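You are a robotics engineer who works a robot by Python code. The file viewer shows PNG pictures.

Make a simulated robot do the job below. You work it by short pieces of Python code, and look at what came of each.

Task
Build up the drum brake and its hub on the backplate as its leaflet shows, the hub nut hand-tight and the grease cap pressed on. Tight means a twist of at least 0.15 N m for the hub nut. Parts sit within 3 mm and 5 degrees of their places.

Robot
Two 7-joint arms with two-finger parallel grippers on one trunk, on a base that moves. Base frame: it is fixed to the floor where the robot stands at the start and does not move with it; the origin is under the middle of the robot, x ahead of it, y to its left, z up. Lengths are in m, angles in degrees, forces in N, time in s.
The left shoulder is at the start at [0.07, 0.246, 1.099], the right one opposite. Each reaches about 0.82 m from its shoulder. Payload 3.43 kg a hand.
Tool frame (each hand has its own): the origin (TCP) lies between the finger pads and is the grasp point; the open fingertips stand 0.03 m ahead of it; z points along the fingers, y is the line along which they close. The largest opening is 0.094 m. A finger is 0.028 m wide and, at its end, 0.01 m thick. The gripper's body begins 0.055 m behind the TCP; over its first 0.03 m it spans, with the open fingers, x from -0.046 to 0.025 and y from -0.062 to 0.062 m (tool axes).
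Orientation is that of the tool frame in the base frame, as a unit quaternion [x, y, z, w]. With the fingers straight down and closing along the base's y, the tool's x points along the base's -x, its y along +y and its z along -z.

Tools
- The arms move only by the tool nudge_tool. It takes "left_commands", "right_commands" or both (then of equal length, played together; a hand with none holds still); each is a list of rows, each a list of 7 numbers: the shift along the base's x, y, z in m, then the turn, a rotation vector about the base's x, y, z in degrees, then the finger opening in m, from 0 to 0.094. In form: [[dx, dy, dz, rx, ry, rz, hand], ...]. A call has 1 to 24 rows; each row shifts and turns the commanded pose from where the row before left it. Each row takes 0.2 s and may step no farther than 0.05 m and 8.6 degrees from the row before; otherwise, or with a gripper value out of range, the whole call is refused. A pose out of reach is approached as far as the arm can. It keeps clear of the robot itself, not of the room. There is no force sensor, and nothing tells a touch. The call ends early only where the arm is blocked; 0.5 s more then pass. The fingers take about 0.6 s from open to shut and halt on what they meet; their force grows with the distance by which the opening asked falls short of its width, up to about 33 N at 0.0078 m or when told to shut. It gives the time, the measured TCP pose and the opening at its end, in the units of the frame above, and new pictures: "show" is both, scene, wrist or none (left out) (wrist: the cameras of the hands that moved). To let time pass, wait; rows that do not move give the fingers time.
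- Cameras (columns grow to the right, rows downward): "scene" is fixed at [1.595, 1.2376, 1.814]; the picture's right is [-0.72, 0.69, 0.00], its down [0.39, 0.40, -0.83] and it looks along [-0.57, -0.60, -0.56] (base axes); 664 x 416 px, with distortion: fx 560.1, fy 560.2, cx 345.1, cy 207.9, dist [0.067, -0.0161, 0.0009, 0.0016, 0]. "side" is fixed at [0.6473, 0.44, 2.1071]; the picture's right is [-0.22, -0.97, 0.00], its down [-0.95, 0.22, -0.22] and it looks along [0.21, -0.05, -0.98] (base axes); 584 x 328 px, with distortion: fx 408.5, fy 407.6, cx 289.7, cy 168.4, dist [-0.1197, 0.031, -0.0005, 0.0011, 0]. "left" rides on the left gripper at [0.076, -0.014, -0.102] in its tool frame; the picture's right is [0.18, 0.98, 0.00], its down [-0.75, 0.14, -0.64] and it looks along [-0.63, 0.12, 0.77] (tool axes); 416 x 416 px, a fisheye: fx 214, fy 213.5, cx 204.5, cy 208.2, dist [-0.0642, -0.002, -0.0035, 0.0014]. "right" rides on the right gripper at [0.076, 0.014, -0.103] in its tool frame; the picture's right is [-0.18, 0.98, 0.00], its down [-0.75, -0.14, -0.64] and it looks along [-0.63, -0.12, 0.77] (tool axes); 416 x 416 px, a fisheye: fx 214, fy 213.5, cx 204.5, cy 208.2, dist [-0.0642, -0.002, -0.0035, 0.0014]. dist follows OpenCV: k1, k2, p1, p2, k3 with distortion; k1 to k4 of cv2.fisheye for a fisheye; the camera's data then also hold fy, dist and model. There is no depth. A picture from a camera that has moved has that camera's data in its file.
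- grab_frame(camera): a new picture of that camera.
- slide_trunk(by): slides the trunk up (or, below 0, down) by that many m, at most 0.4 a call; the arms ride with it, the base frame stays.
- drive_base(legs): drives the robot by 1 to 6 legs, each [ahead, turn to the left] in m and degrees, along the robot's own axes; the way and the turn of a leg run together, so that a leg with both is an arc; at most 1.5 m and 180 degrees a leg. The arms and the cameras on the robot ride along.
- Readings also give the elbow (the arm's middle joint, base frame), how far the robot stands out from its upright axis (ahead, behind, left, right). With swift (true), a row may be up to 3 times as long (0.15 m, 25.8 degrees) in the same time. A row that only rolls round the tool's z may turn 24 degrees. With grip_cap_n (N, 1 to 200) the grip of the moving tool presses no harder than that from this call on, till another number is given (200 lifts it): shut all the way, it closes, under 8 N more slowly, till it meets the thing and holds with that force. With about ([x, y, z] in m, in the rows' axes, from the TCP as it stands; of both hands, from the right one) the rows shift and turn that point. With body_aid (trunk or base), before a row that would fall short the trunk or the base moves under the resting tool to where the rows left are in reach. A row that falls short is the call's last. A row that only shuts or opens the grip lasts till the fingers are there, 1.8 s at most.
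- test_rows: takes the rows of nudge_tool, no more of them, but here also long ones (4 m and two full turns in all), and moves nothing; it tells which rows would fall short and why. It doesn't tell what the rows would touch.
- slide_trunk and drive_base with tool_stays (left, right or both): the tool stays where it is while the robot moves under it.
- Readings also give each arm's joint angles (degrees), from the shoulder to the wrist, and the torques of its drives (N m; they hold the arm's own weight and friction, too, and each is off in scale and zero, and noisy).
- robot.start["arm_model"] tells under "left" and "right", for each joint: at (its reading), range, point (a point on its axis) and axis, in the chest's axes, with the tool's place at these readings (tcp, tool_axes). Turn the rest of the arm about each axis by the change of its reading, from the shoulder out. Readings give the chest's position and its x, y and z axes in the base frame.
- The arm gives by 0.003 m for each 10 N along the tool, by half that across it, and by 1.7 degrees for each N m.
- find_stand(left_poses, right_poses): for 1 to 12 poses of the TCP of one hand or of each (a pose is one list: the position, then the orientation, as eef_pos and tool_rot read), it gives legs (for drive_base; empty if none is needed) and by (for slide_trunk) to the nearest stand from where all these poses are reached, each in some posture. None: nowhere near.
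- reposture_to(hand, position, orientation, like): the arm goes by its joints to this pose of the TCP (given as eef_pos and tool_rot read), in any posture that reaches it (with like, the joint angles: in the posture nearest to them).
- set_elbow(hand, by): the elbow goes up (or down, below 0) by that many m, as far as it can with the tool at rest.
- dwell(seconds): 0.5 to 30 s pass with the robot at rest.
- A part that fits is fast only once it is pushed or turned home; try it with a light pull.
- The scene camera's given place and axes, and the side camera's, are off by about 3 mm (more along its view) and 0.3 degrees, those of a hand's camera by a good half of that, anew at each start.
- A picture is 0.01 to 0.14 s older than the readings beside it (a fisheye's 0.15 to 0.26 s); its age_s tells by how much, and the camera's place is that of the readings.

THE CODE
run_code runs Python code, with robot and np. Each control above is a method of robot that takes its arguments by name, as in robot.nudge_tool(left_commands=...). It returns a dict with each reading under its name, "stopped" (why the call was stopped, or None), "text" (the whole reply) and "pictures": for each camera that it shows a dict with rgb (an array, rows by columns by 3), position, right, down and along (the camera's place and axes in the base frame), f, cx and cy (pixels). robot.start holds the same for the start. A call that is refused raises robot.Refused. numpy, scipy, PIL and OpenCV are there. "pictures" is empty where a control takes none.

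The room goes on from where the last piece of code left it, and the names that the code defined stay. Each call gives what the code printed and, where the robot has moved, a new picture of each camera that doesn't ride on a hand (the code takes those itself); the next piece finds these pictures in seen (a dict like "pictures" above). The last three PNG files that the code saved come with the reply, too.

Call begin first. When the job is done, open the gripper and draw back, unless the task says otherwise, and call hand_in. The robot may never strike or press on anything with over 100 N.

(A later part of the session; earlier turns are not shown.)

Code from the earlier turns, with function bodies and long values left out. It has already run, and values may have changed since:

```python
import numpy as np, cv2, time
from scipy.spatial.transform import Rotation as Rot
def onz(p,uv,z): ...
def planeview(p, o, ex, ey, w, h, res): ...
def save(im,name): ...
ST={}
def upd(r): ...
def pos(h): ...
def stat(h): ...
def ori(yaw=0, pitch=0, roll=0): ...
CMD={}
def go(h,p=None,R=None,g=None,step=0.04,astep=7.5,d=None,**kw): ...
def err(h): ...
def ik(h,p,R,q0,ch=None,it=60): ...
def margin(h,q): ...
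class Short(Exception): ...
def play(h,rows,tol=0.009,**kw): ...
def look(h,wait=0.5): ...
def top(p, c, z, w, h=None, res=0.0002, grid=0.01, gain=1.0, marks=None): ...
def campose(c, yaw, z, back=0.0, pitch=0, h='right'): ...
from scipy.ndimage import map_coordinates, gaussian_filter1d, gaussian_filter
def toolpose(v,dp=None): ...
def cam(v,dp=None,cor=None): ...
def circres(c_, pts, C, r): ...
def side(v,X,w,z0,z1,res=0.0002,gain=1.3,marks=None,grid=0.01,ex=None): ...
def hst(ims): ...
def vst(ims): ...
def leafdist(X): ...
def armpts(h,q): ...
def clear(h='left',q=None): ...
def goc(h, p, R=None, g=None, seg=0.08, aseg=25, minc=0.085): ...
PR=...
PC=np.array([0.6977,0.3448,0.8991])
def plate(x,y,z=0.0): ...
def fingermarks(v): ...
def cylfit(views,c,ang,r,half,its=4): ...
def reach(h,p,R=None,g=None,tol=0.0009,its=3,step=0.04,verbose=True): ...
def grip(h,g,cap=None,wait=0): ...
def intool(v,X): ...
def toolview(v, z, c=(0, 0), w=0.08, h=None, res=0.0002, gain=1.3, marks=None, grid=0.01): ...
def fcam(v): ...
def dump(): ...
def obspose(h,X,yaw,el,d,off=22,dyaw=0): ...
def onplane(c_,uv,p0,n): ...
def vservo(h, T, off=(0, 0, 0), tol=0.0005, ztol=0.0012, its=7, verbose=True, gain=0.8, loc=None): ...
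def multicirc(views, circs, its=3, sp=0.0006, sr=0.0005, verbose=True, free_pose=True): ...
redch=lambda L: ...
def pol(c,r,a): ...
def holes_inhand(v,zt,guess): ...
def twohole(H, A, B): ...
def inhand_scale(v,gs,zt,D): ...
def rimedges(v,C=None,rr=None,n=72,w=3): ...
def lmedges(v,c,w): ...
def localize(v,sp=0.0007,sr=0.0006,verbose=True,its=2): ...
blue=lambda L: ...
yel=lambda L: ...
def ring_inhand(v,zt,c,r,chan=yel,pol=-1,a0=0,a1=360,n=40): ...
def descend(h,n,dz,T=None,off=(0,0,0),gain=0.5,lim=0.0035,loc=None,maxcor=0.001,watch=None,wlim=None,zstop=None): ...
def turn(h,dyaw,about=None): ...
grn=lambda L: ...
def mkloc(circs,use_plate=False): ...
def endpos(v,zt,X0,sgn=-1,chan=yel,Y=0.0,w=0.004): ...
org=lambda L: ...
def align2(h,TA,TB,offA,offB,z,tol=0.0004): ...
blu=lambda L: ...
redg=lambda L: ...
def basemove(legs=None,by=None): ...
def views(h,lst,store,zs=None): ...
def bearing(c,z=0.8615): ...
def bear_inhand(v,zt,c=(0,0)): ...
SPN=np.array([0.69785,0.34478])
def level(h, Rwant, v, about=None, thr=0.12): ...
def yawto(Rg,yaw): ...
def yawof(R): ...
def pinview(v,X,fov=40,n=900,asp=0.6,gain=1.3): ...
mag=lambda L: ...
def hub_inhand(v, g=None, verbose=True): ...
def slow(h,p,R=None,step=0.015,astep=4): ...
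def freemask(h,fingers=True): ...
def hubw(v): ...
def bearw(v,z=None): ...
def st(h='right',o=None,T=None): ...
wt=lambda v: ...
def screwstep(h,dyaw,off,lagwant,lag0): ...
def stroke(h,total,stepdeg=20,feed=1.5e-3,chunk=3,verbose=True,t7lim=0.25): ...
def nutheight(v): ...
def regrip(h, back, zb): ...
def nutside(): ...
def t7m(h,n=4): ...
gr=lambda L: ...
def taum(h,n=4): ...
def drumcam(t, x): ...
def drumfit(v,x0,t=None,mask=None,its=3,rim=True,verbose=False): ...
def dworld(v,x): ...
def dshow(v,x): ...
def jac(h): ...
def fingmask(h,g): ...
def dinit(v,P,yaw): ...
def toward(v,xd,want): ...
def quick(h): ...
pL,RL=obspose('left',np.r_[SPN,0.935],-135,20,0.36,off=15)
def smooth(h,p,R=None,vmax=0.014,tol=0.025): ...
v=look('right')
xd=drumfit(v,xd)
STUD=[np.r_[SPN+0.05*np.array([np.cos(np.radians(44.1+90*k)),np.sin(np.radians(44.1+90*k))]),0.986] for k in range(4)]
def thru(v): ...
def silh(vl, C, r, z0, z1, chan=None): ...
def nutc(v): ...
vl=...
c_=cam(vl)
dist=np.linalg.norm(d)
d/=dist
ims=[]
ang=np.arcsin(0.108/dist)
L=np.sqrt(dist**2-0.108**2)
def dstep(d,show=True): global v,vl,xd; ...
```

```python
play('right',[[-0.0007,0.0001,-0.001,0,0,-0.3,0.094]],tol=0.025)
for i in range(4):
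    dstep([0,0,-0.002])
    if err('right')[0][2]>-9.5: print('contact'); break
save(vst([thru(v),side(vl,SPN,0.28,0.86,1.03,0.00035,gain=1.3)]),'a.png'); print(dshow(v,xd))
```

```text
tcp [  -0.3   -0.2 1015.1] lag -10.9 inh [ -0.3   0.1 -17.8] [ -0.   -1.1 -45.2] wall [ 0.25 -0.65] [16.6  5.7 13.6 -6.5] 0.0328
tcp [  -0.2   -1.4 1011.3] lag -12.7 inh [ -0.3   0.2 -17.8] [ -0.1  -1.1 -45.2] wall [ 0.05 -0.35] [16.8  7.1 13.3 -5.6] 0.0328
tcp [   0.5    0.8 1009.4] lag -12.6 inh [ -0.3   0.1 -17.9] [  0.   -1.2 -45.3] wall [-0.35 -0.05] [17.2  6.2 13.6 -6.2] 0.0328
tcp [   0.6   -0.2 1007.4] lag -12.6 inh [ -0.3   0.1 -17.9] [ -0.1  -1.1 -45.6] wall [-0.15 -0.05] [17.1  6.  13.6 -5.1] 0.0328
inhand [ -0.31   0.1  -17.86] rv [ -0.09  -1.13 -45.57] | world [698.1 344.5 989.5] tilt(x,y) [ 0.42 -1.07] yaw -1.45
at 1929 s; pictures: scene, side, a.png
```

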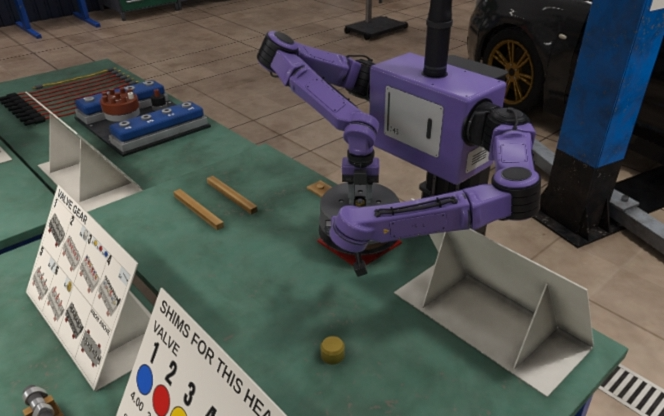

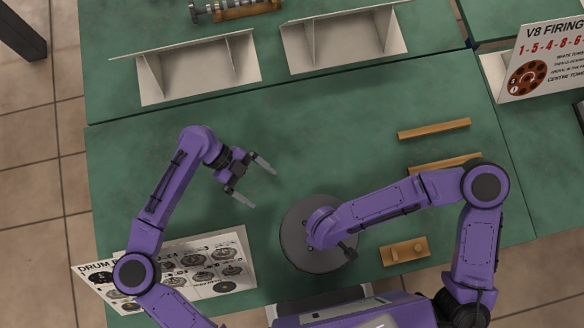

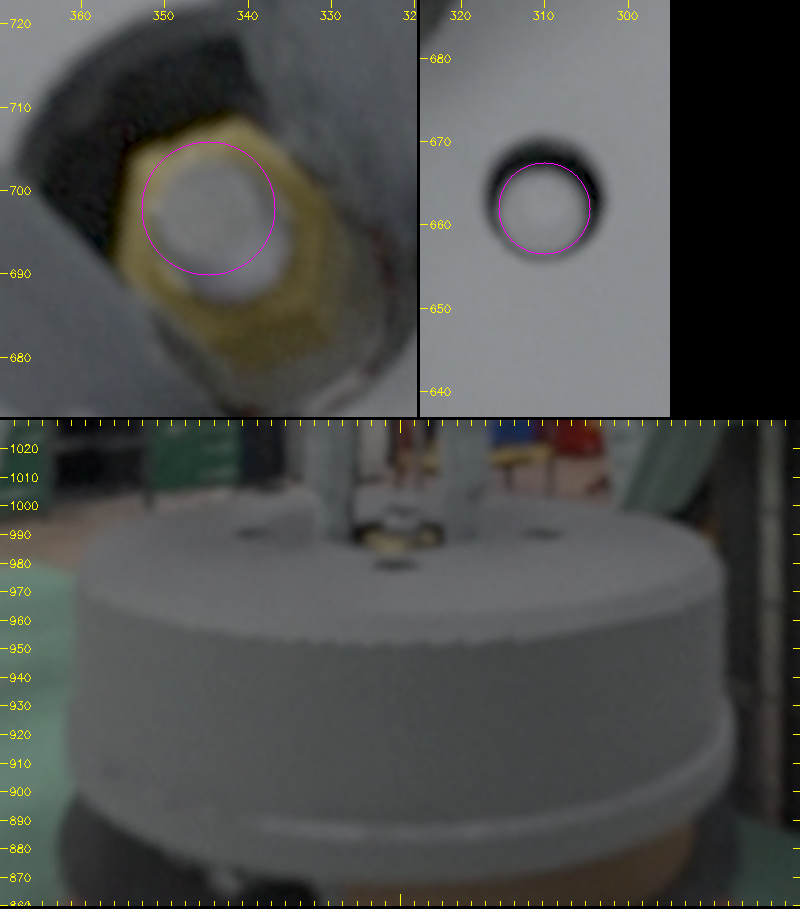

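```python
play('right',[[-0.0003,0,-0.0005,0,0,0.3,0.094]],tol=0.025)
for i in range(6):
    dstep([0,0,-0.0015])
    if err('right')[0][2]>-10.0: print('contact'); break
save(vst([thru(v),side(vl,SPN,0.28,0.86,1.03,0.00035,gain=1.3)]),'a.png'); print(dshow(v,xd))
```

```text
tcp [  -0.6   -0.2 1005.1] lag -12.9 inh [ -0.3   0.4 -17.8] [ -0.1  -1.2 -44.6] wall [0.85 0.65] [16.4  6.4 13.9 -5.7] 0.0328
tcp [  -0.4    0.3 1004.4] lag -12.1 inh [ -0.3   0.3 -18. ] [ -0.2  -1.2 -43.8] wall [0.35 0.35] [16.4  5.  13.2 -5. ] 0.0328
tcp [  -0.6    0.2 1004.2] lag -10.8 inh [ -0.3   0.3 -18. ] [ -0.1  -1.2 -44.1] wall [0.35 0.15] [14.1  4.6 11.6 -3.8] 0.0328
tcp [  -0.6    0.3 1004.1] lag -9.4 inh [ -0.2   0.3 -18.1] [ -0.1  -1.1 -43.7] wall [1.75 1.65] [14.5  4.1 10.5 -4.5] 0.0328
contact
inhand [ -0.23   0.27 -18.06] rv [ -0.11  -1.08 -43.74] | world [696.8 345.1 986. ] tilt(x,y) [ 0.35 -0.83] yaw 0.71
at 1949 s; pictures: scene, side, a.png
```

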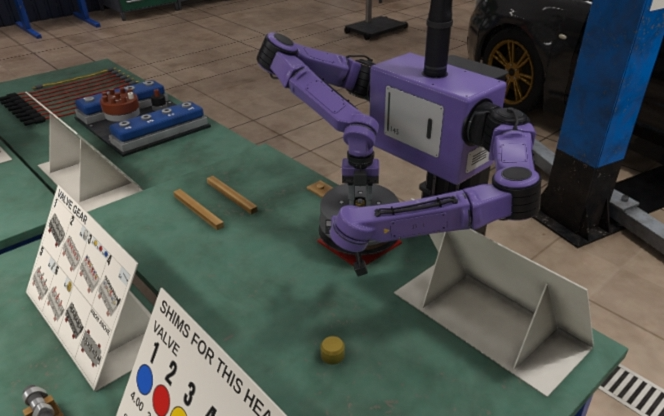

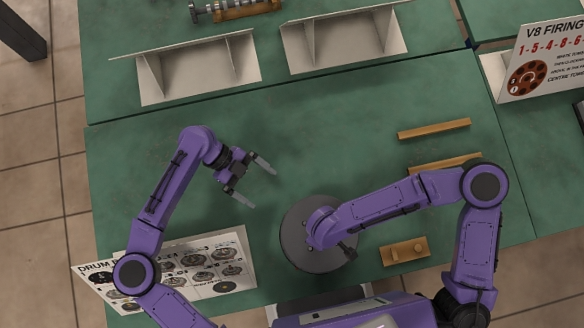

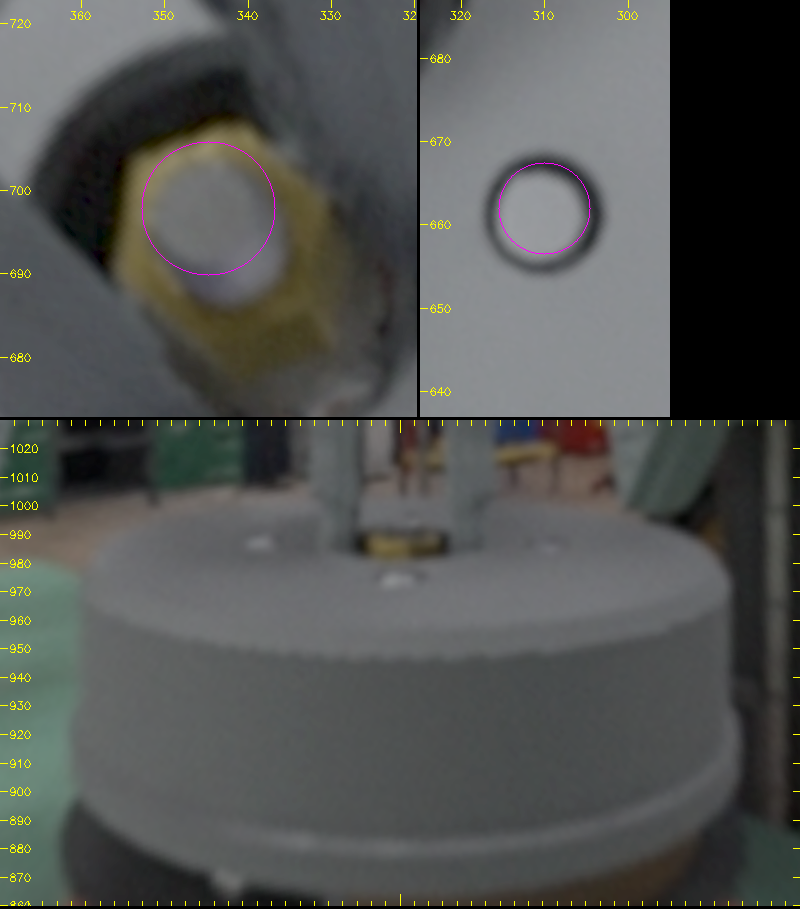

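```python
play('right',[[0,0,-0.002,0,0,0,0.094]]*3,tol=0.025); print(err('right'),ST['right_joint torques'])
for g in (0.038,0.0365,0.0357,0.035,0.0345,0.034,0.0336,0.0332):
    play('right',[[0,0,0,0,0,0,g]],tol=0.025); upd(robot.dwell(seconds=1.5)); v=look('right',0)
    cands=[]
    for dz in (0,-0.006,-0.013,-0.019):
        x=xd.copy(); x[2]+=dz
        if x[2]<-0.041: continue
        try:
            y=drumfit(v,x); q=drumcam(fcam(v),y); r=np.concatenate([circres(q,e,c['C'],c['r']) for e,c in v['DE']]); cands.append(((np.abs(r)<0.5).sum(),y))
        except Exception as ex: pass
    xd=max(cands,key=lambda c:c[0])[1]
    print(g,round(ST['clock'],1),dshow(v,xd),v['grip'],err('right')[0],np.round(v['tau'][:4],1))
    if xd[2]<-0.033: break
vl=look('left',0)
save(vst([thru(v),side(vl,SPN,0.28,0.86,1.03,0.00035,gain=1.3)]),'a.png')
```

```text
(array([-0.05, -0.08, -5.4 ]), array([ 0.19, -0.17,  0.11])) [12.6, 1.99, 9.42, -2.79, 0.66, 0.53, -0.02]
0.038 1960.1 inhand [ -0.33   0.06 -18.2 ] rv [  0.    -1.11 -44.82] | world [695.8 344.8 983.9] tilt(x,y) [ 0.52 -1.1 ] yaw -0.42 0.0328 [-0.25  0.12 -5.4 ] [12.1  3.6  9.  -2.4]
0.0365 1962.2 inhand [ -0.34   0.16 -18.19] rv [  0.01  -1.16 -44.91] | world [695.7 344.8 983.9] tilt(x,y) [ 0.55 -1.12] yaw -0.51 0.0328 [-0.25  0.12 -5.4 ] [12.   2.8  8.8 -2.6]
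0.0357 1964.3 inhand [ -0.35   0.33 -18.25] rv [ -0.16  -1.25 -44.93] | world [695.5 344.9 983.8] tilt(x,y) [ 0.41 -1.25] yaw -0.53 0.0327 [-0.25  0.12 -5.4 ] [12.5  3.   8.5 -2.6]
0.035 1966.2 inhand [ -0.36   0.2  -18.24] rv [ -0.02  -1.16 -44.98] | world [695.6 344.8 983.9] tilt(x,y) [ 0.5 -1.1] yaw -0.58 0.0327 [-0.25  0.12 -5.4 ] [12.   3.1  8.5 -2.7]
0.0345 1969.3 inhand [ -0.35   0.2  -18.22] rv [ -0.06  -1.2  -44.92] | world [695.6 344.8 983.9] tilt(x,y) [ 0.46 -1.14] yaw -0.52 0.0327 [-0.25  0.12 -5.4 ] [12.1  3.   8.9 -2.4]
0.034 1971.7 inhand [ -0.33   0.15 -18.27] rv [ -0.04  -1.02 -44.75] | world [695.7 344.9 983.8] tilt(x,y) [ 0.41 -0.96] yaw -0.35 0.0327 [-0.25  0.22 -5.4 ] [12.5  3.3  8.9 -2.5]
0.0336 1974.1 inhand [ -0.31   0.24 -18.39] rv [ -0.26  -1.19 -45.08] | world [695.6 345.  983.7] tilt(x,y) [ 0.27 -1.19] yaw -0.67 0.0327 [-0.25  0.22 -5.4 ] [12.6  3.2  8.7 -2.6]
0.0332 1976.5 inhand [ -0.37   0.2  -18.25] rv [ -0.03  -1.19 -44.94] | world [695.6 344.9 983.9] tilt(x,y) [ 0.48 -1.09] yaw -0.53 0.0327 [-0.25  0.22 -5.4 ] [12.4  2.8  9.1 -2.9]
at 1977 s; pictures: scene, side, a.png
```

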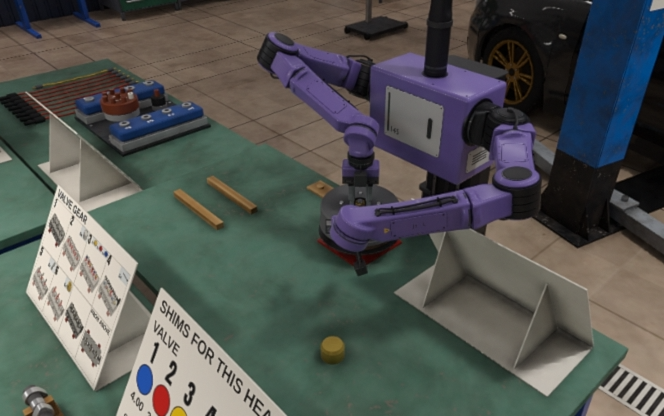

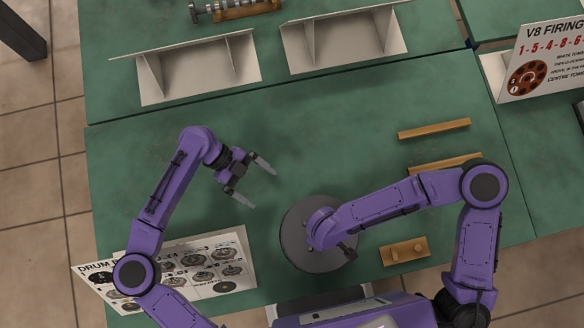

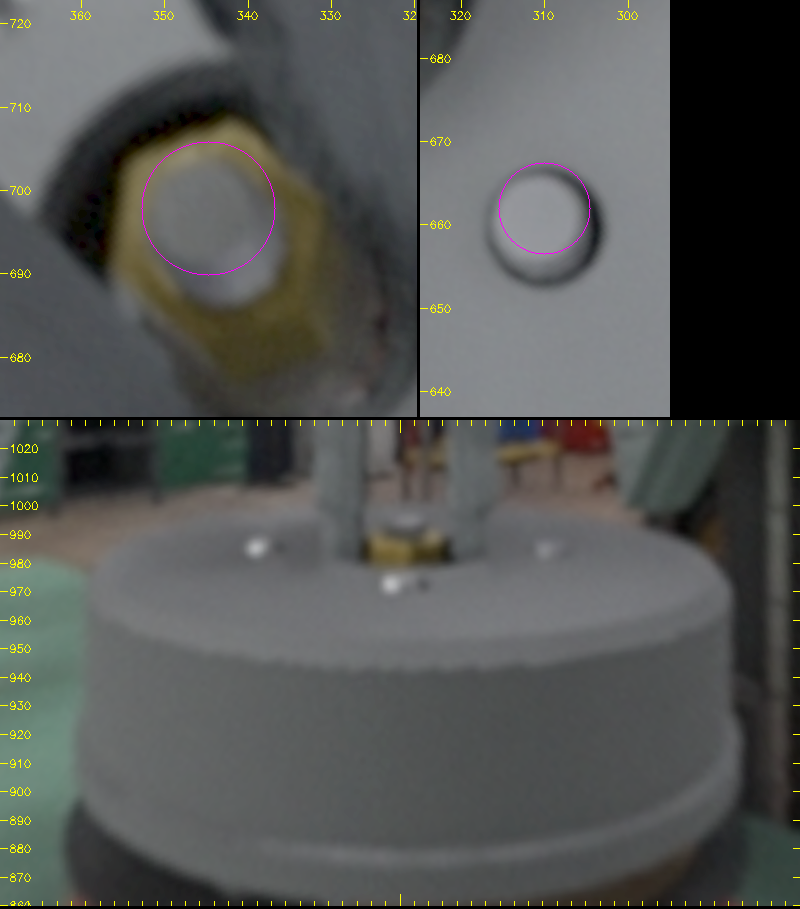

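```python
def track(v):
    global xd
    cands=[]
    for dz in (0,-0.005,-0.010,-0.015,-0.019):
        x=xd.copy(); x[2]+=dz
        if x[2]<-0.045: continue
        try:
            y=drumfit(v,x); q=drumcam(fcam(v),y); r=np.concatenate([circres(q,e,c['C'],c['r']) for e,c in v['DE']]); cands.append(((np.abs(r)<0.5).sum(),y))
        except Exception as ex: pass
    xd=max(cands,key=lambda c:c[0])[1]
for g in (0.0327,0.0322,0.0317,0.031):
    play('right',[[0,0,0,0,0,0,g]],tol=0.025); upd(robot.dwell(seconds=1.5)); v=look('right',0); track(v)
    print(g,round(ST['clock'],1),dshow(v,xd),v['grip'],err('right')[0],np.round(v['tau'][:4],1))
    if xd[2]<-0.033: break
vl=look('left',0)
save(vst([thru(v),side(vl,SPN,0.28,0.86,1.03,0.00035,gain=1.3)]),'a.png')
```

```text
0.0327 1978.9 inhand [ -0.37   0.32 -18.3 ] rv [ -0.19  -1.17 -44.93] | world [695.5 345.  983.8] tilt(x,y) [ 0.33 -1.13] yaw -0.52 0.0327 [-0.25  0.22 -5.4 ] [12.1  3.   8.3 -2.3]
0.0322 1981.3 inhand [ -0.3    0.26 -18.39] rv [ -0.05  -1.28 -44.9 ] | world [695.6 345.  983.7] tilt(x,y) [ 0.49 -1.18] yaw -0.49 0.0327 [-0.25  0.22 -5.4 ] [12.2  3.2  8.8 -2.5]
0.0317 1983.8 inhand [ -0.31   0.27 -18.4 ] rv [ -0.17  -1.25 -44.93] | world [695.6 345.  983.7] tilt(x,y) [ 0.39 -1.2 ] yaw -0.52 0.0326 [-0.25  0.22 -5.4 ] [12.1  2.9  8.9 -2.6]
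0.031 1985.9 inhand [ -0.35   0.3  -18.38] rv [ -0.13  -1.19 -44.86] | world [695.6 345.  983.6] tilt(x,y) [ 0.36 -1.17] yaw -0.45 0.0326 [-0.25  0.22 -5.5 ] [12.2  3.6  8.9 -2.2]
at 1986 s; pictures: scene, side, a.png
```

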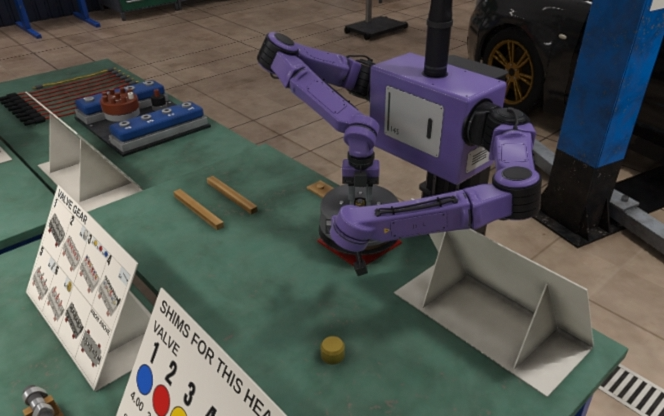

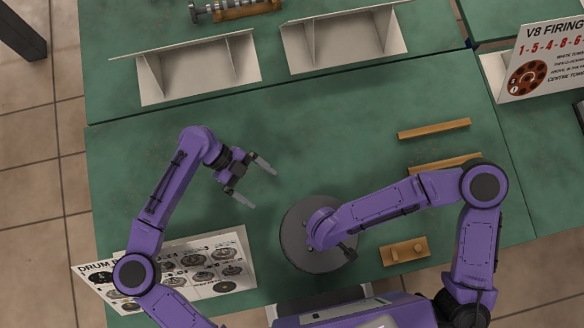

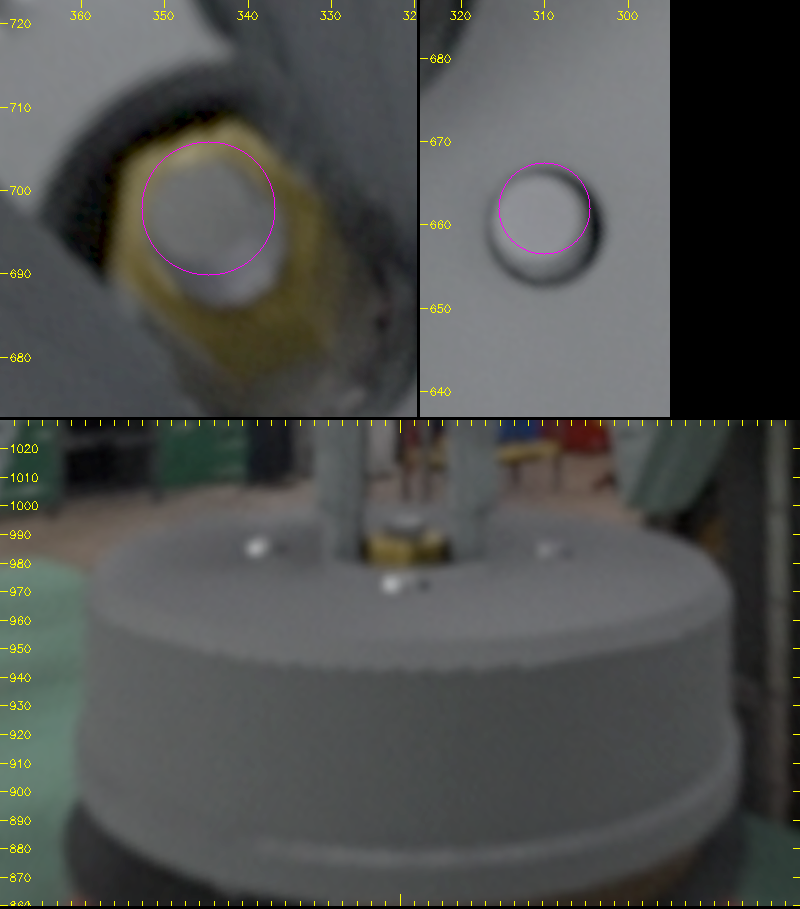

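```python
for g in (0.0303,0.0296,0.029,0.0283,0.0276,0.027,0.026,0.025):
    play('right',[[0,0,0,0,0,0,g]],tol=0.025); upd(robot.dwell(seconds=1.5)); v=look('right',0); track(v)
    print(g,round(ST['clock'],1),dshow(v,xd),v['grip'],err('right')[0],np.round(v['tau'][:4],1))
    if xd[2]<-0.0215: break
vl=look('left',0)
save(vst([thru(v),side(vl,SPN,0.28,0.86,1.03,0.00035,gain=1.3)]),'a.png')
```

```text
0.0303 1988.0 inhand [ -0.3    0.29 -18.46] rv [ -0.19  -1.16 -44.82] | world [695.6 345.  983.5] tilt(x,y) [ 0.28 -1.18] yaw -0.41 0.0326 [-0.25  0.22 -5.5 ] [11.8  3.5  8.7 -2.6]
0.0296 1990.1 inhand [ -0.34   0.31 -18.42] rv [ -0.15  -1.16 -45.06] | world [695.6 345.  983.6] tilt(x,y) [ 0.33 -1.17] yaw -0.64 0.0328 [-0.25  0.22 -5.5 ] [11.9  3.1  9.1 -2.1]
0.029 1992.0 inhand [ -0.33   0.21 -18.5 ] rv [ -0.18  -1.18 -45.06] | world [695.5 344.9 983.5] tilt(x,y) [ 0.32 -1.21] yaw -0.65 0.0328 [-0.35  0.22 -5.5 ] [12.3  3.   8.8 -2.6]
0.0283 1994.1 inhand [ -0.33   0.25 -18.39] rv [ -0.07  -1.24 -44.89] | world [695.5 345.  983.6] tilt(x,y) [ 0.45 -1.23] yaw -0.47 0.0328 [-0.35  0.22 -5.5 ] [12.4  3.1  8.8 -2.9]
0.0276 1996.0 inhand [ -0.35   0.28 -18.44] rv [ -0.15  -1.25 -44.92] | world [695.5 345.  983.6] tilt(x,y) [ 0.37 -1.27] yaw -0.50 0.0323 [-0.35  0.22 -5.5 ] [11.9  3.2  8.9 -2.5]
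0.027 1997.9 inhand [ -0.28   0.17 -18.82] rv [ -0.41  -1.25 -44.81] | world [695.6 344.9 983.2] tilt(x,y) [ 0.15 -1.36] yaw -0.40 0.0323 [-0.35  0.22 -5.5 ] [12.3  3.3  8.6 -2.5]
0.026 2000.0 inhand [ -0.28   0.22 -22.05] rv [ -0.47  -1.39 -44.73] | world [695.6 345.1 979.9] tilt(x,y) [ 0.16 -1.51] yaw -0.31 0.0325 [-0.35  0.32 -5.5 ] [12.   3.2  8.8 -2.5]
at 2000 s; pictures: scene, side, a.png
```

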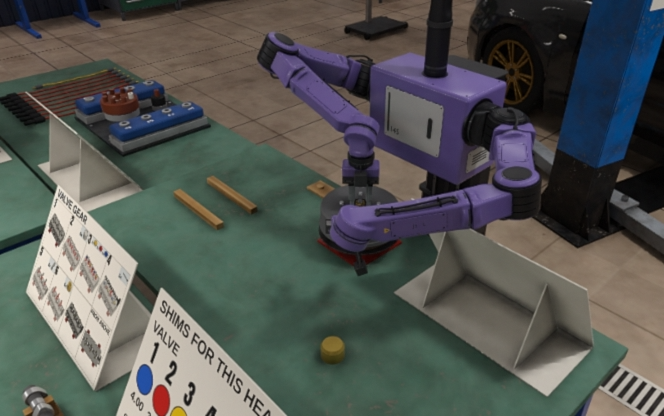

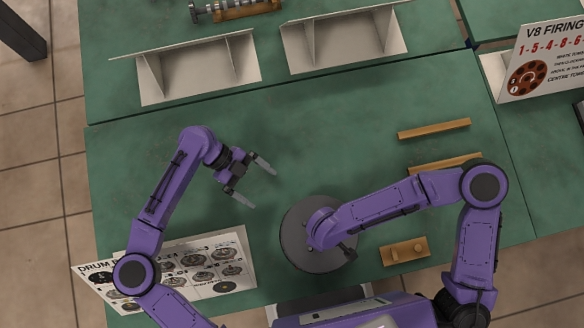

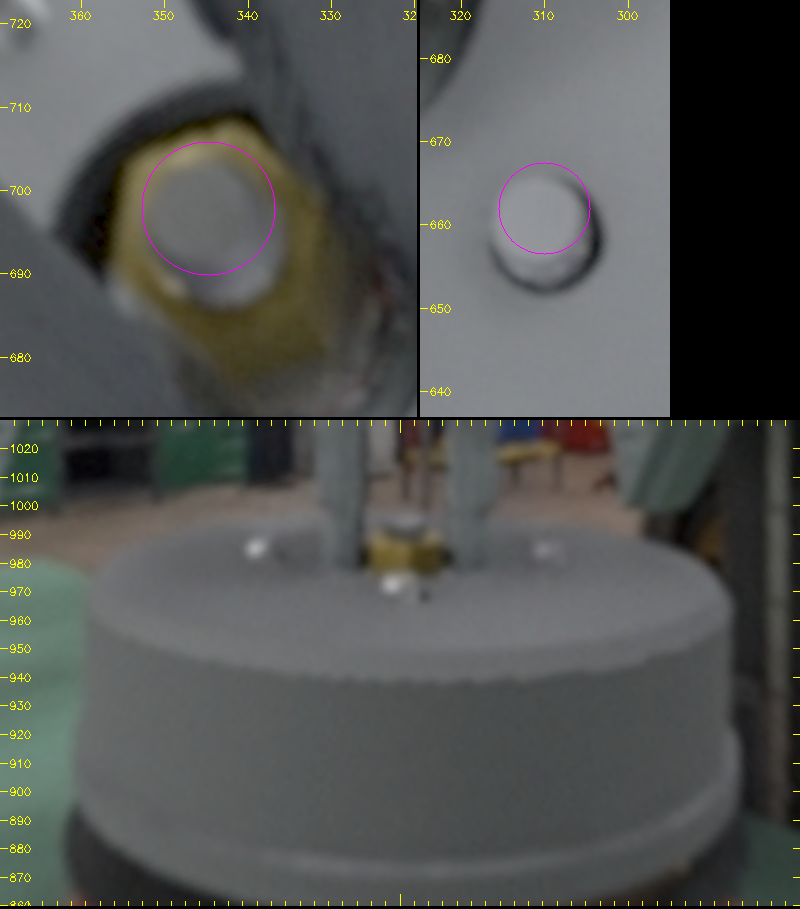

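```python
for g in (0.026,0.0253,0.0246,0.0238,0.02):
    play('right',[[0,0,0,0,0,0,g]],tol=0.025); upd(robot.dwell(seconds=2.5)); v=look('right',0); track(v)
    print(g,round(ST['clock'],1),dshow(v,xd),v['grip'],err('right')[0],np.round(v['tau'][:4],1))
    if xd[2]<-0.031: break
vl=look('left',0)
save(vst([thru(v),side(vl,SPN,0.28,0.86,1.03,0.00035,gain=1.3)]),'a.png')
```

```text
0.026 2002.8 inhand [ -0.11  -0.04 -27.6 ] rv [  0.86  -0.9  -44.46] | world [695.9 345.  974.4] tilt(x,y) [ 1.17 -0.58] yaw -0.05 0.0325 [-0.35  0.32 -5.5 ] [12.   2.8  9.  -2.4]
0.0253 2005.9 inhand [  0.75  -0.57 -36.88] rv [  0.27  -1.11 -45.03] | world [696.7 344.7 965.9] tilt(x,y) [ 0.72 -1.07] yaw -0.67 0.0322 [-0.55 -0.28 -4.7 ] [11.4  2.3  7.9 -1.5]
at 2006 s; pictures: scene, side, a.png
```

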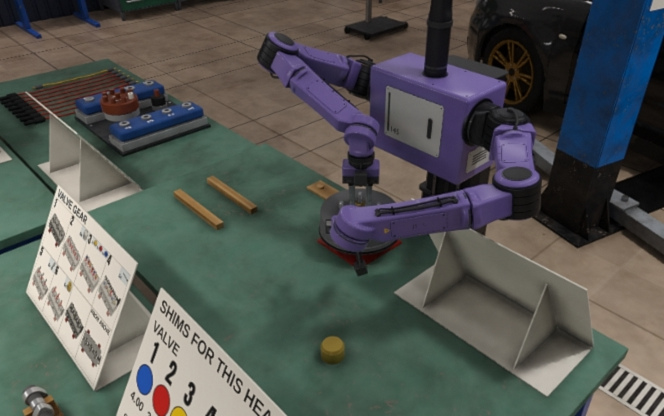

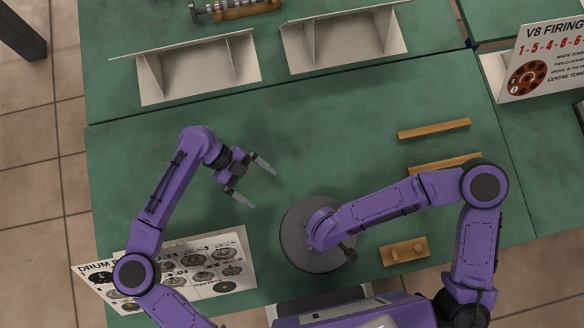

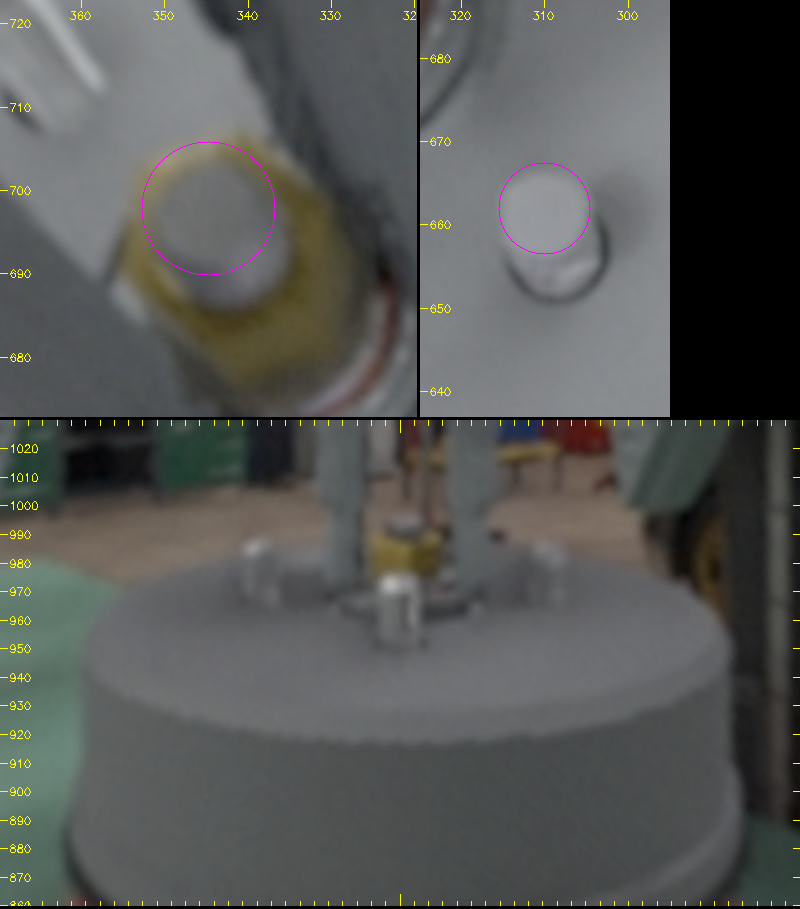

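```python
play('right',[[0,0,0.0015,0,0,0,0.0335]]*2,tol=0.025); play('right',[[0,0,0.002,0,0,0,0.040]]*2,tol=0.025)
go('right',d=[0,0,0.04],step=0.015); grip('right',0.094)
FV=[]
for yaw,z,back in [(44,1.06,0.03),(90,1.05,0.07),(135,1.06,0.04),(0,1.05,0.05),(-45,1.06,0.02)]:
    p,R=campose(SPN,yaw,z,back,0,'right'); go('right',p,R); FV.append(look('right'))
save(vst([hst([top(cam(v),SPN,0.966,0.15,0.15,0.0004,grid=0.02,gain=1.2) for v in FV[:3]]),hst([top(cam(v),SPN,0.966,0.15,0.15,0.0004,grid=0.02,gain=1.2) for v in FV[3:]]+[FV[0]['rgb']])]),'b.png')
vl=look('left',0); save(side(vl,SPN,0.28,0.83,1.01,0.0003,gain=1.3),'a.png')
```

```text
at 2023 s; pictures: scene, side, b.png, a.png
```

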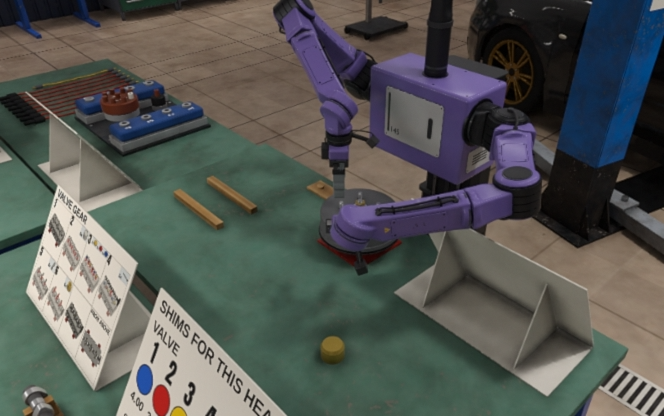

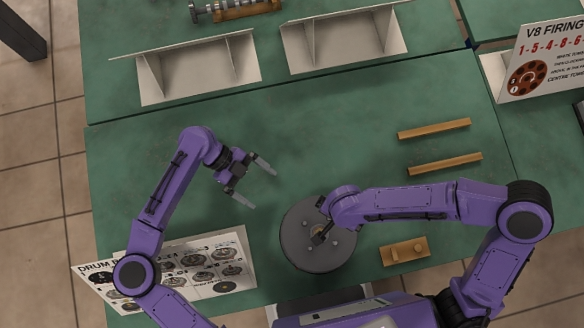

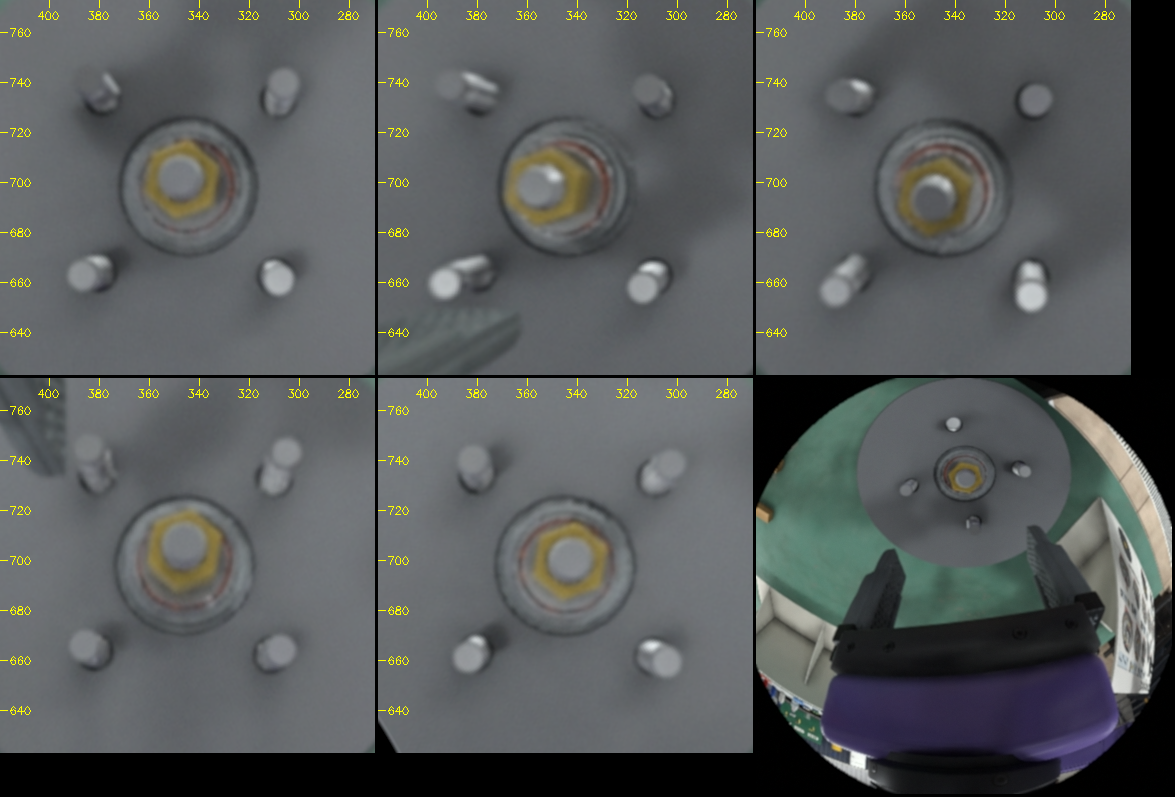

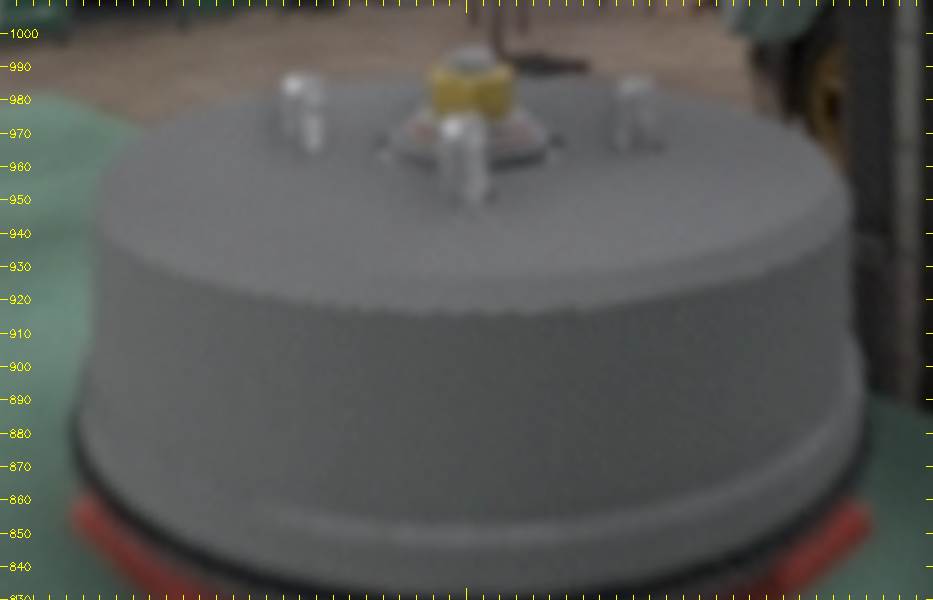

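```python
FC=[dict(name='rim',C=np.r_[SPN,0.962],r=0.1079,pol=-1,chan=lambda L:L[...,0]-L[...,1],sel='far',n=90,w=3),
    dict(name='bore',C=np.r_[SPN,0.966],r=0.0278,pol=1,n=48,w=1.5,sel='far'),
    dict(name='redring',C=np.r_[SPN,0.9715],r=0.0185,pol=-1,chan=lambda L:L[...,0]-L[...,1],n=36,w=1.5,minmag=0.006)]
multicirc(FV,FC,its=3)
go('right',[0.72,0.16,1.12],ori(20)); go('right',[0.74,0.05,1.10],ori(70))
print(onz(seen['side'],np.array([215,150]),0.88),onz(seen['scene'],np.array([332,344]),0.88))
for yaw in (0,-45,-90,-135,45):
    for z in (1.0,0.89):
        q,ok=ik('left',np.array([1.03,0.59,z])-[0.008,0,-0.002],ori(yaw),ST['left_joint angles']); print(yaw,z,ok,np.round(q),clear('left',q))
```

```text
rim [697.72 345.04 960.16] r 108.04 [67, 54, 71, 70, 61]
bore [697.89 344.89 964.84] r 28.64 [48, 31, 40, 35, 48]
redring [697.24 344.8  970.22] r 18.95 [32, 29, 31, 36, 33]
mad 0.18199607461213466
[1.0252 0.5925 0.88  ] [1.0272 0.6022 0.88  ]
0 1.0 True [110.  21.  43.  57. -26. -86.  46.] (0.161, 0.208)
0 0.89 True [ 98.  18.  42.  51. -31. -74.  40.] (0.099, 0.239)
-45 1.0 True [107.  25.  53.  56. -33. -90.   5.] (0.147, 0.231)
-45 0.89 True [ 94.  22.  52.  51. -40. -78.  -1.] (0.086, 0.258)
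-90 1.0 True [102.  27.  63.  56. -40. -95. -36.] (0.131, 0.284)
-90 0.89 True [ 91.  24.  62.  51. -47. -83. -43.] (0.072, 0.307)
-135 1.0 True [  96.   29.   76.   56.  -48. -101.  -77.] (0.109, 0.338)
-135 0.89 True [ 86.  26.  74.  51. -55. -88. -85.] (0.054, 0.358)
45 1.0 False [  34.  -23.  147.   90.  164. -135.   79.] (0.096, 0.224)
45 0.89 False [ -66.  -23.   18.    2.  -42. -141. -172.] (0.297, 0.772)
at 2028 s; pictures: scene, side
```

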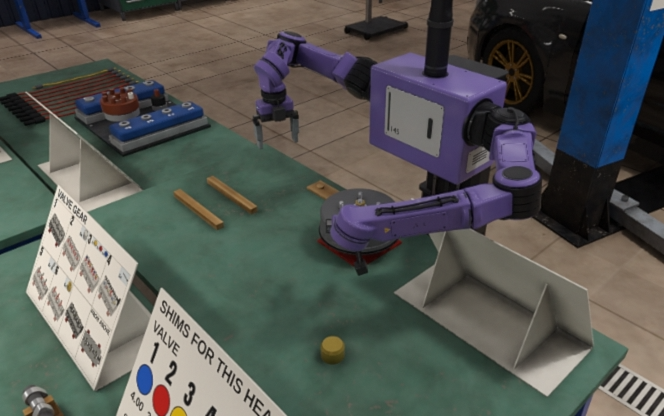

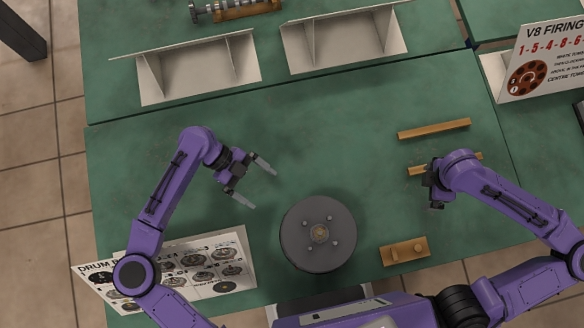

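```python
CV=[]; GC=np.array([1.026,0.595])
try:
    goc('left',pL+[0,0,0.06],RL); goc('left',[0.88,0.50,1.12],ori(-120)); goc('left',[0.90,0.52,1.10],ori(-20))
    print(clear(),ST['left_elbow'])
    for p,yaw in [((0.98,0.60,1.0),-20),((1.02,0.58,1.0),-70),((1.01,0.60,0.98),0),((1.0,0.60,0.97),30)]:
        goc('left',p,ori(yaw)); CV.append(look('left')); print(clear(),ST['left_elbow'])
except Short: print('short')
save(vst([hst([v['rgb'] for v in CV[:3]]),hst([top(cam(v),GC,0.885,0.09,0.09,0.0003,gain=1.2) for v in CV])]),'a.png')
```

```text
(0.164, 0.124) [0.6525, 0.7398, 1.3573]
(0.164, 0.164) [0.6921, 0.7374, 1.2877]
(0.14, 0.249) [0.7179, 0.7063, 1.2508]
(0.154, 0.191) [0.7095, 0.7098, 1.2757]
(0.159, 0.194) [0.7078, 0.7048, 1.2865]
at 2051 s; pictures: scene, side, a.png
```

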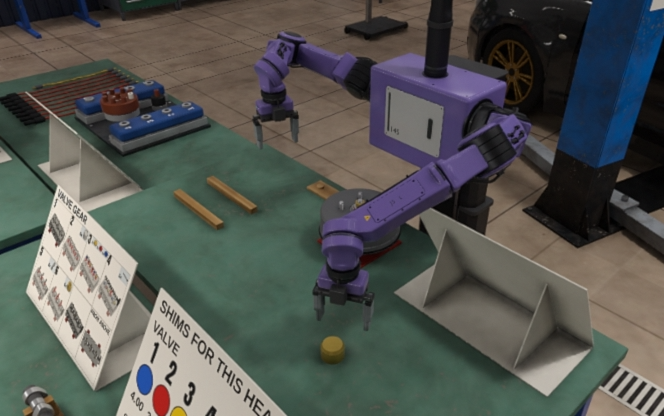

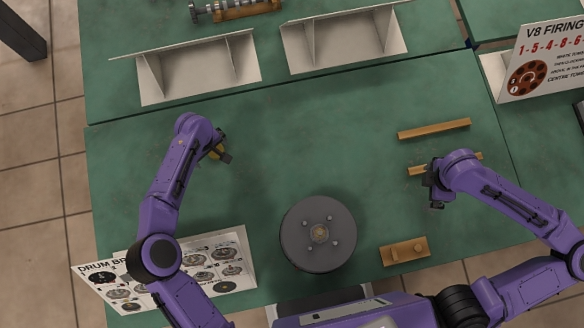

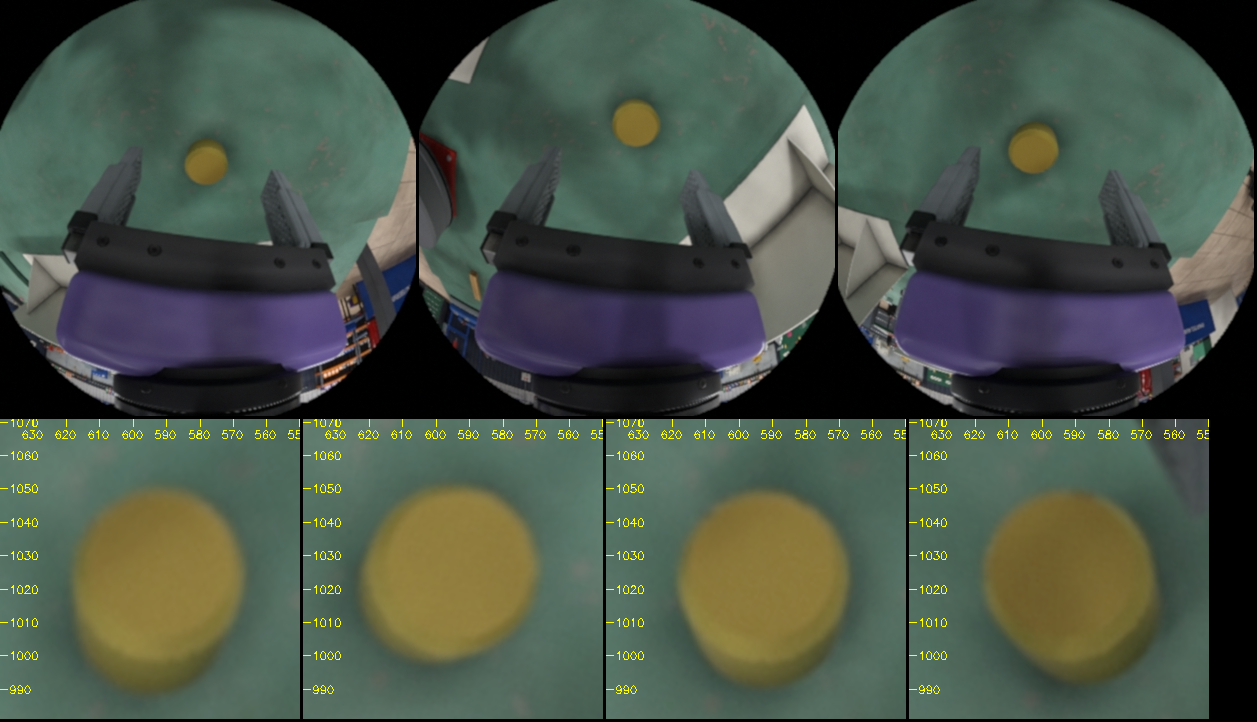

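```python
rg=lambda L:L[...,0]-L[...,1]*0.8
GCI=[dict(name='top',C=np.array([1.0245,0.593,0.882]),r=0.025,pol=-1,chan=rg,sel='far',n=60,w=4),
     dict(name='bot',C=np.array([1.0245,0.593,0.8497]),r=0.026,pol=-1,chan=rg,sel='near',n=60,w=3,z0=0.8497,sz=0.0003,minmag=0.008)]
multicirc(CV,GCI,its=3)
p,R=obspose('left',[1.0245,0.593,0.87],60,16,0.21,off=10); print(p)
q,ok=ik('left',p,R,ST['left_joint angles']); print(ok,np.round(q),clear('left',q),margin('left',q).min())
```

```text
top [1026.9   593.05  878.32] r 26.32 [36, 41, 38, 38]
bot [1026.93  593.34  849.73] r 25.74 [28, 27, 27, 27]
mad 0.17732282620890708
[0.9746 0.5348 0.9516]
True [117. -23.  10.  79. -55. -78. 163.] (0.151, 0.273) 0.0
at 2051 s; pictures: none, as the robot has not moved
```

```python
GC=np.array([1.0269,0.5932])
locG=mkloc([dict(GCI[0]),dict(GCI[1])])
try:
    goc('left',np.r_[GC,0.94],ori(20),0.075); print(clear())
    v=vservo('left',np.r_[GC,0.90],(0,0,0.03),tol=0.001,ztol=0.002,loc=locG,its=3); print(clear())
    goc('left',CMD['left']['p']+[0,0,-0.025]); print(clear())
    v=vservo('left',np.r_[GC,0.8595],(0,0,0.03),tol=0.0007,ztol=0.001,loc=locG,its=4); print(clear())
    print(grip('left',0.058)); print(grip('left',0.0,cap=200,wait=1))
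    vg=look('left'); locG(vg); print(intool(vg,np.r_[GC,0.8497])*1000, err('left'),toolpose(vg)[1][:,2])
except Short: print('short')
save(hst([v['rgb'],vg['rgb']]),'a.png'); stat('left')
```

```text
(0.131, 0.22)
servo 2 err mm [ 0.17  0.82 -0.22] tcp [1.0271 0.5938 0.9298] rot [ 0.36  0.02 -0.06]
(0.125, 0.224)
(0.111, 0.234)
servo 3 err mm [ 0.48  0.5  -0.28] tcp [1.0274 0.5936 0.8892] rot [ 0.27  0.09 -0.01]
(0.102, 0.241)
0.058
0.052
loc [-0.8  -0.25 -1.41] [33, 26]
[-0.1653 -0.3392 40.0853] (array([-0.26,  1.04,  1.03]), array([0.3 , 0.29, 0.04])) [-0.0018  0.0052 -1.    ]
left [1.0275 0.5935 0.8912] rv [ 0.3  0.2 20. ] grip 0.052 J [99.0, 18.8, 40.9, 51.6, -30.6, -73.5, 60.0] stopped None
at 2063 s; pictures: scene, side, a.png
```

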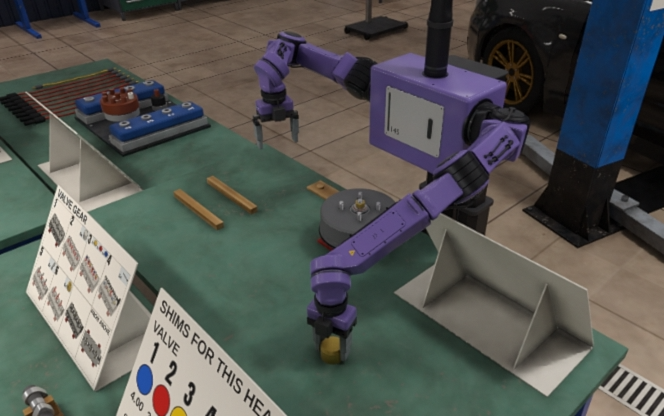

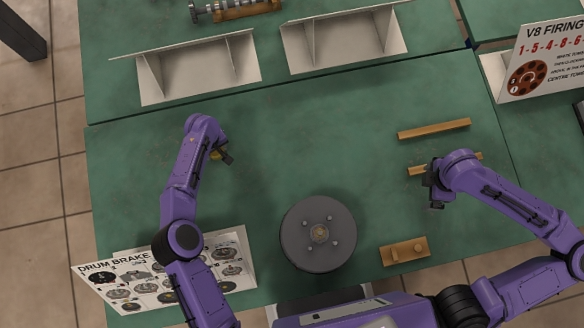

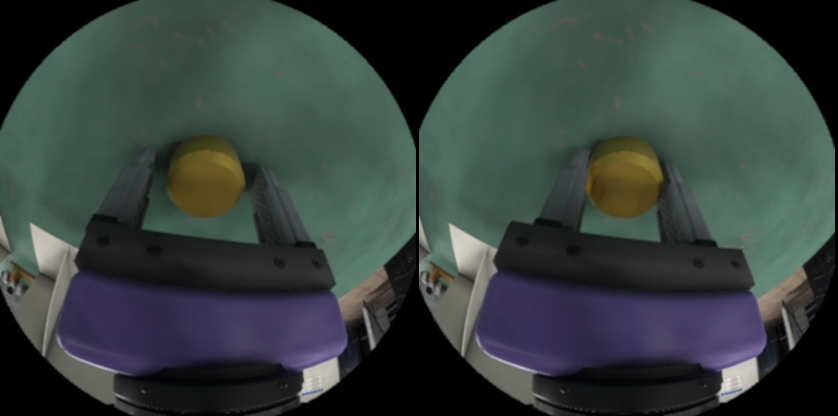

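```python
try:
    goc('left',CMD['left']['p']+[0,0,0.05]); goc('left',[0.93,0.52,1.07],ori(10)); goc('left',np.r_[SPN,1.07]+[0.08,0.04,0],ori(0)); goc('left',np.r_[SPN,1.055],ori(0))
except Short: print('short')
print(clear()); stat('left')
go('right',[0.72,0.10,1.08],ori(90,30))
pR,RR=obspose('right',np.r_[SPN,0.975],90,7,0.26,off=15); print(pR); go('right',pR,RR)
v=look('left'); vo=look('right',0)
save(vst([hst([v['rgb'],vo['rgb']]),side(vo,SPN,0.16,0.94,1.06,0.0002,gain=1.3)]),'a.png')
```

```text
(0.21, 0.244)
left [0.6966 0.344  1.054 ] rv [0.  0.2 0.2] grip 0.0519 J [142.9, 10.4, 58.8, 122.1, -28.6, -64.3, 100.0] stopped None
[0.7116 0.2105 1.0388]
at 2077 s; pictures: scene, side, a.png
```

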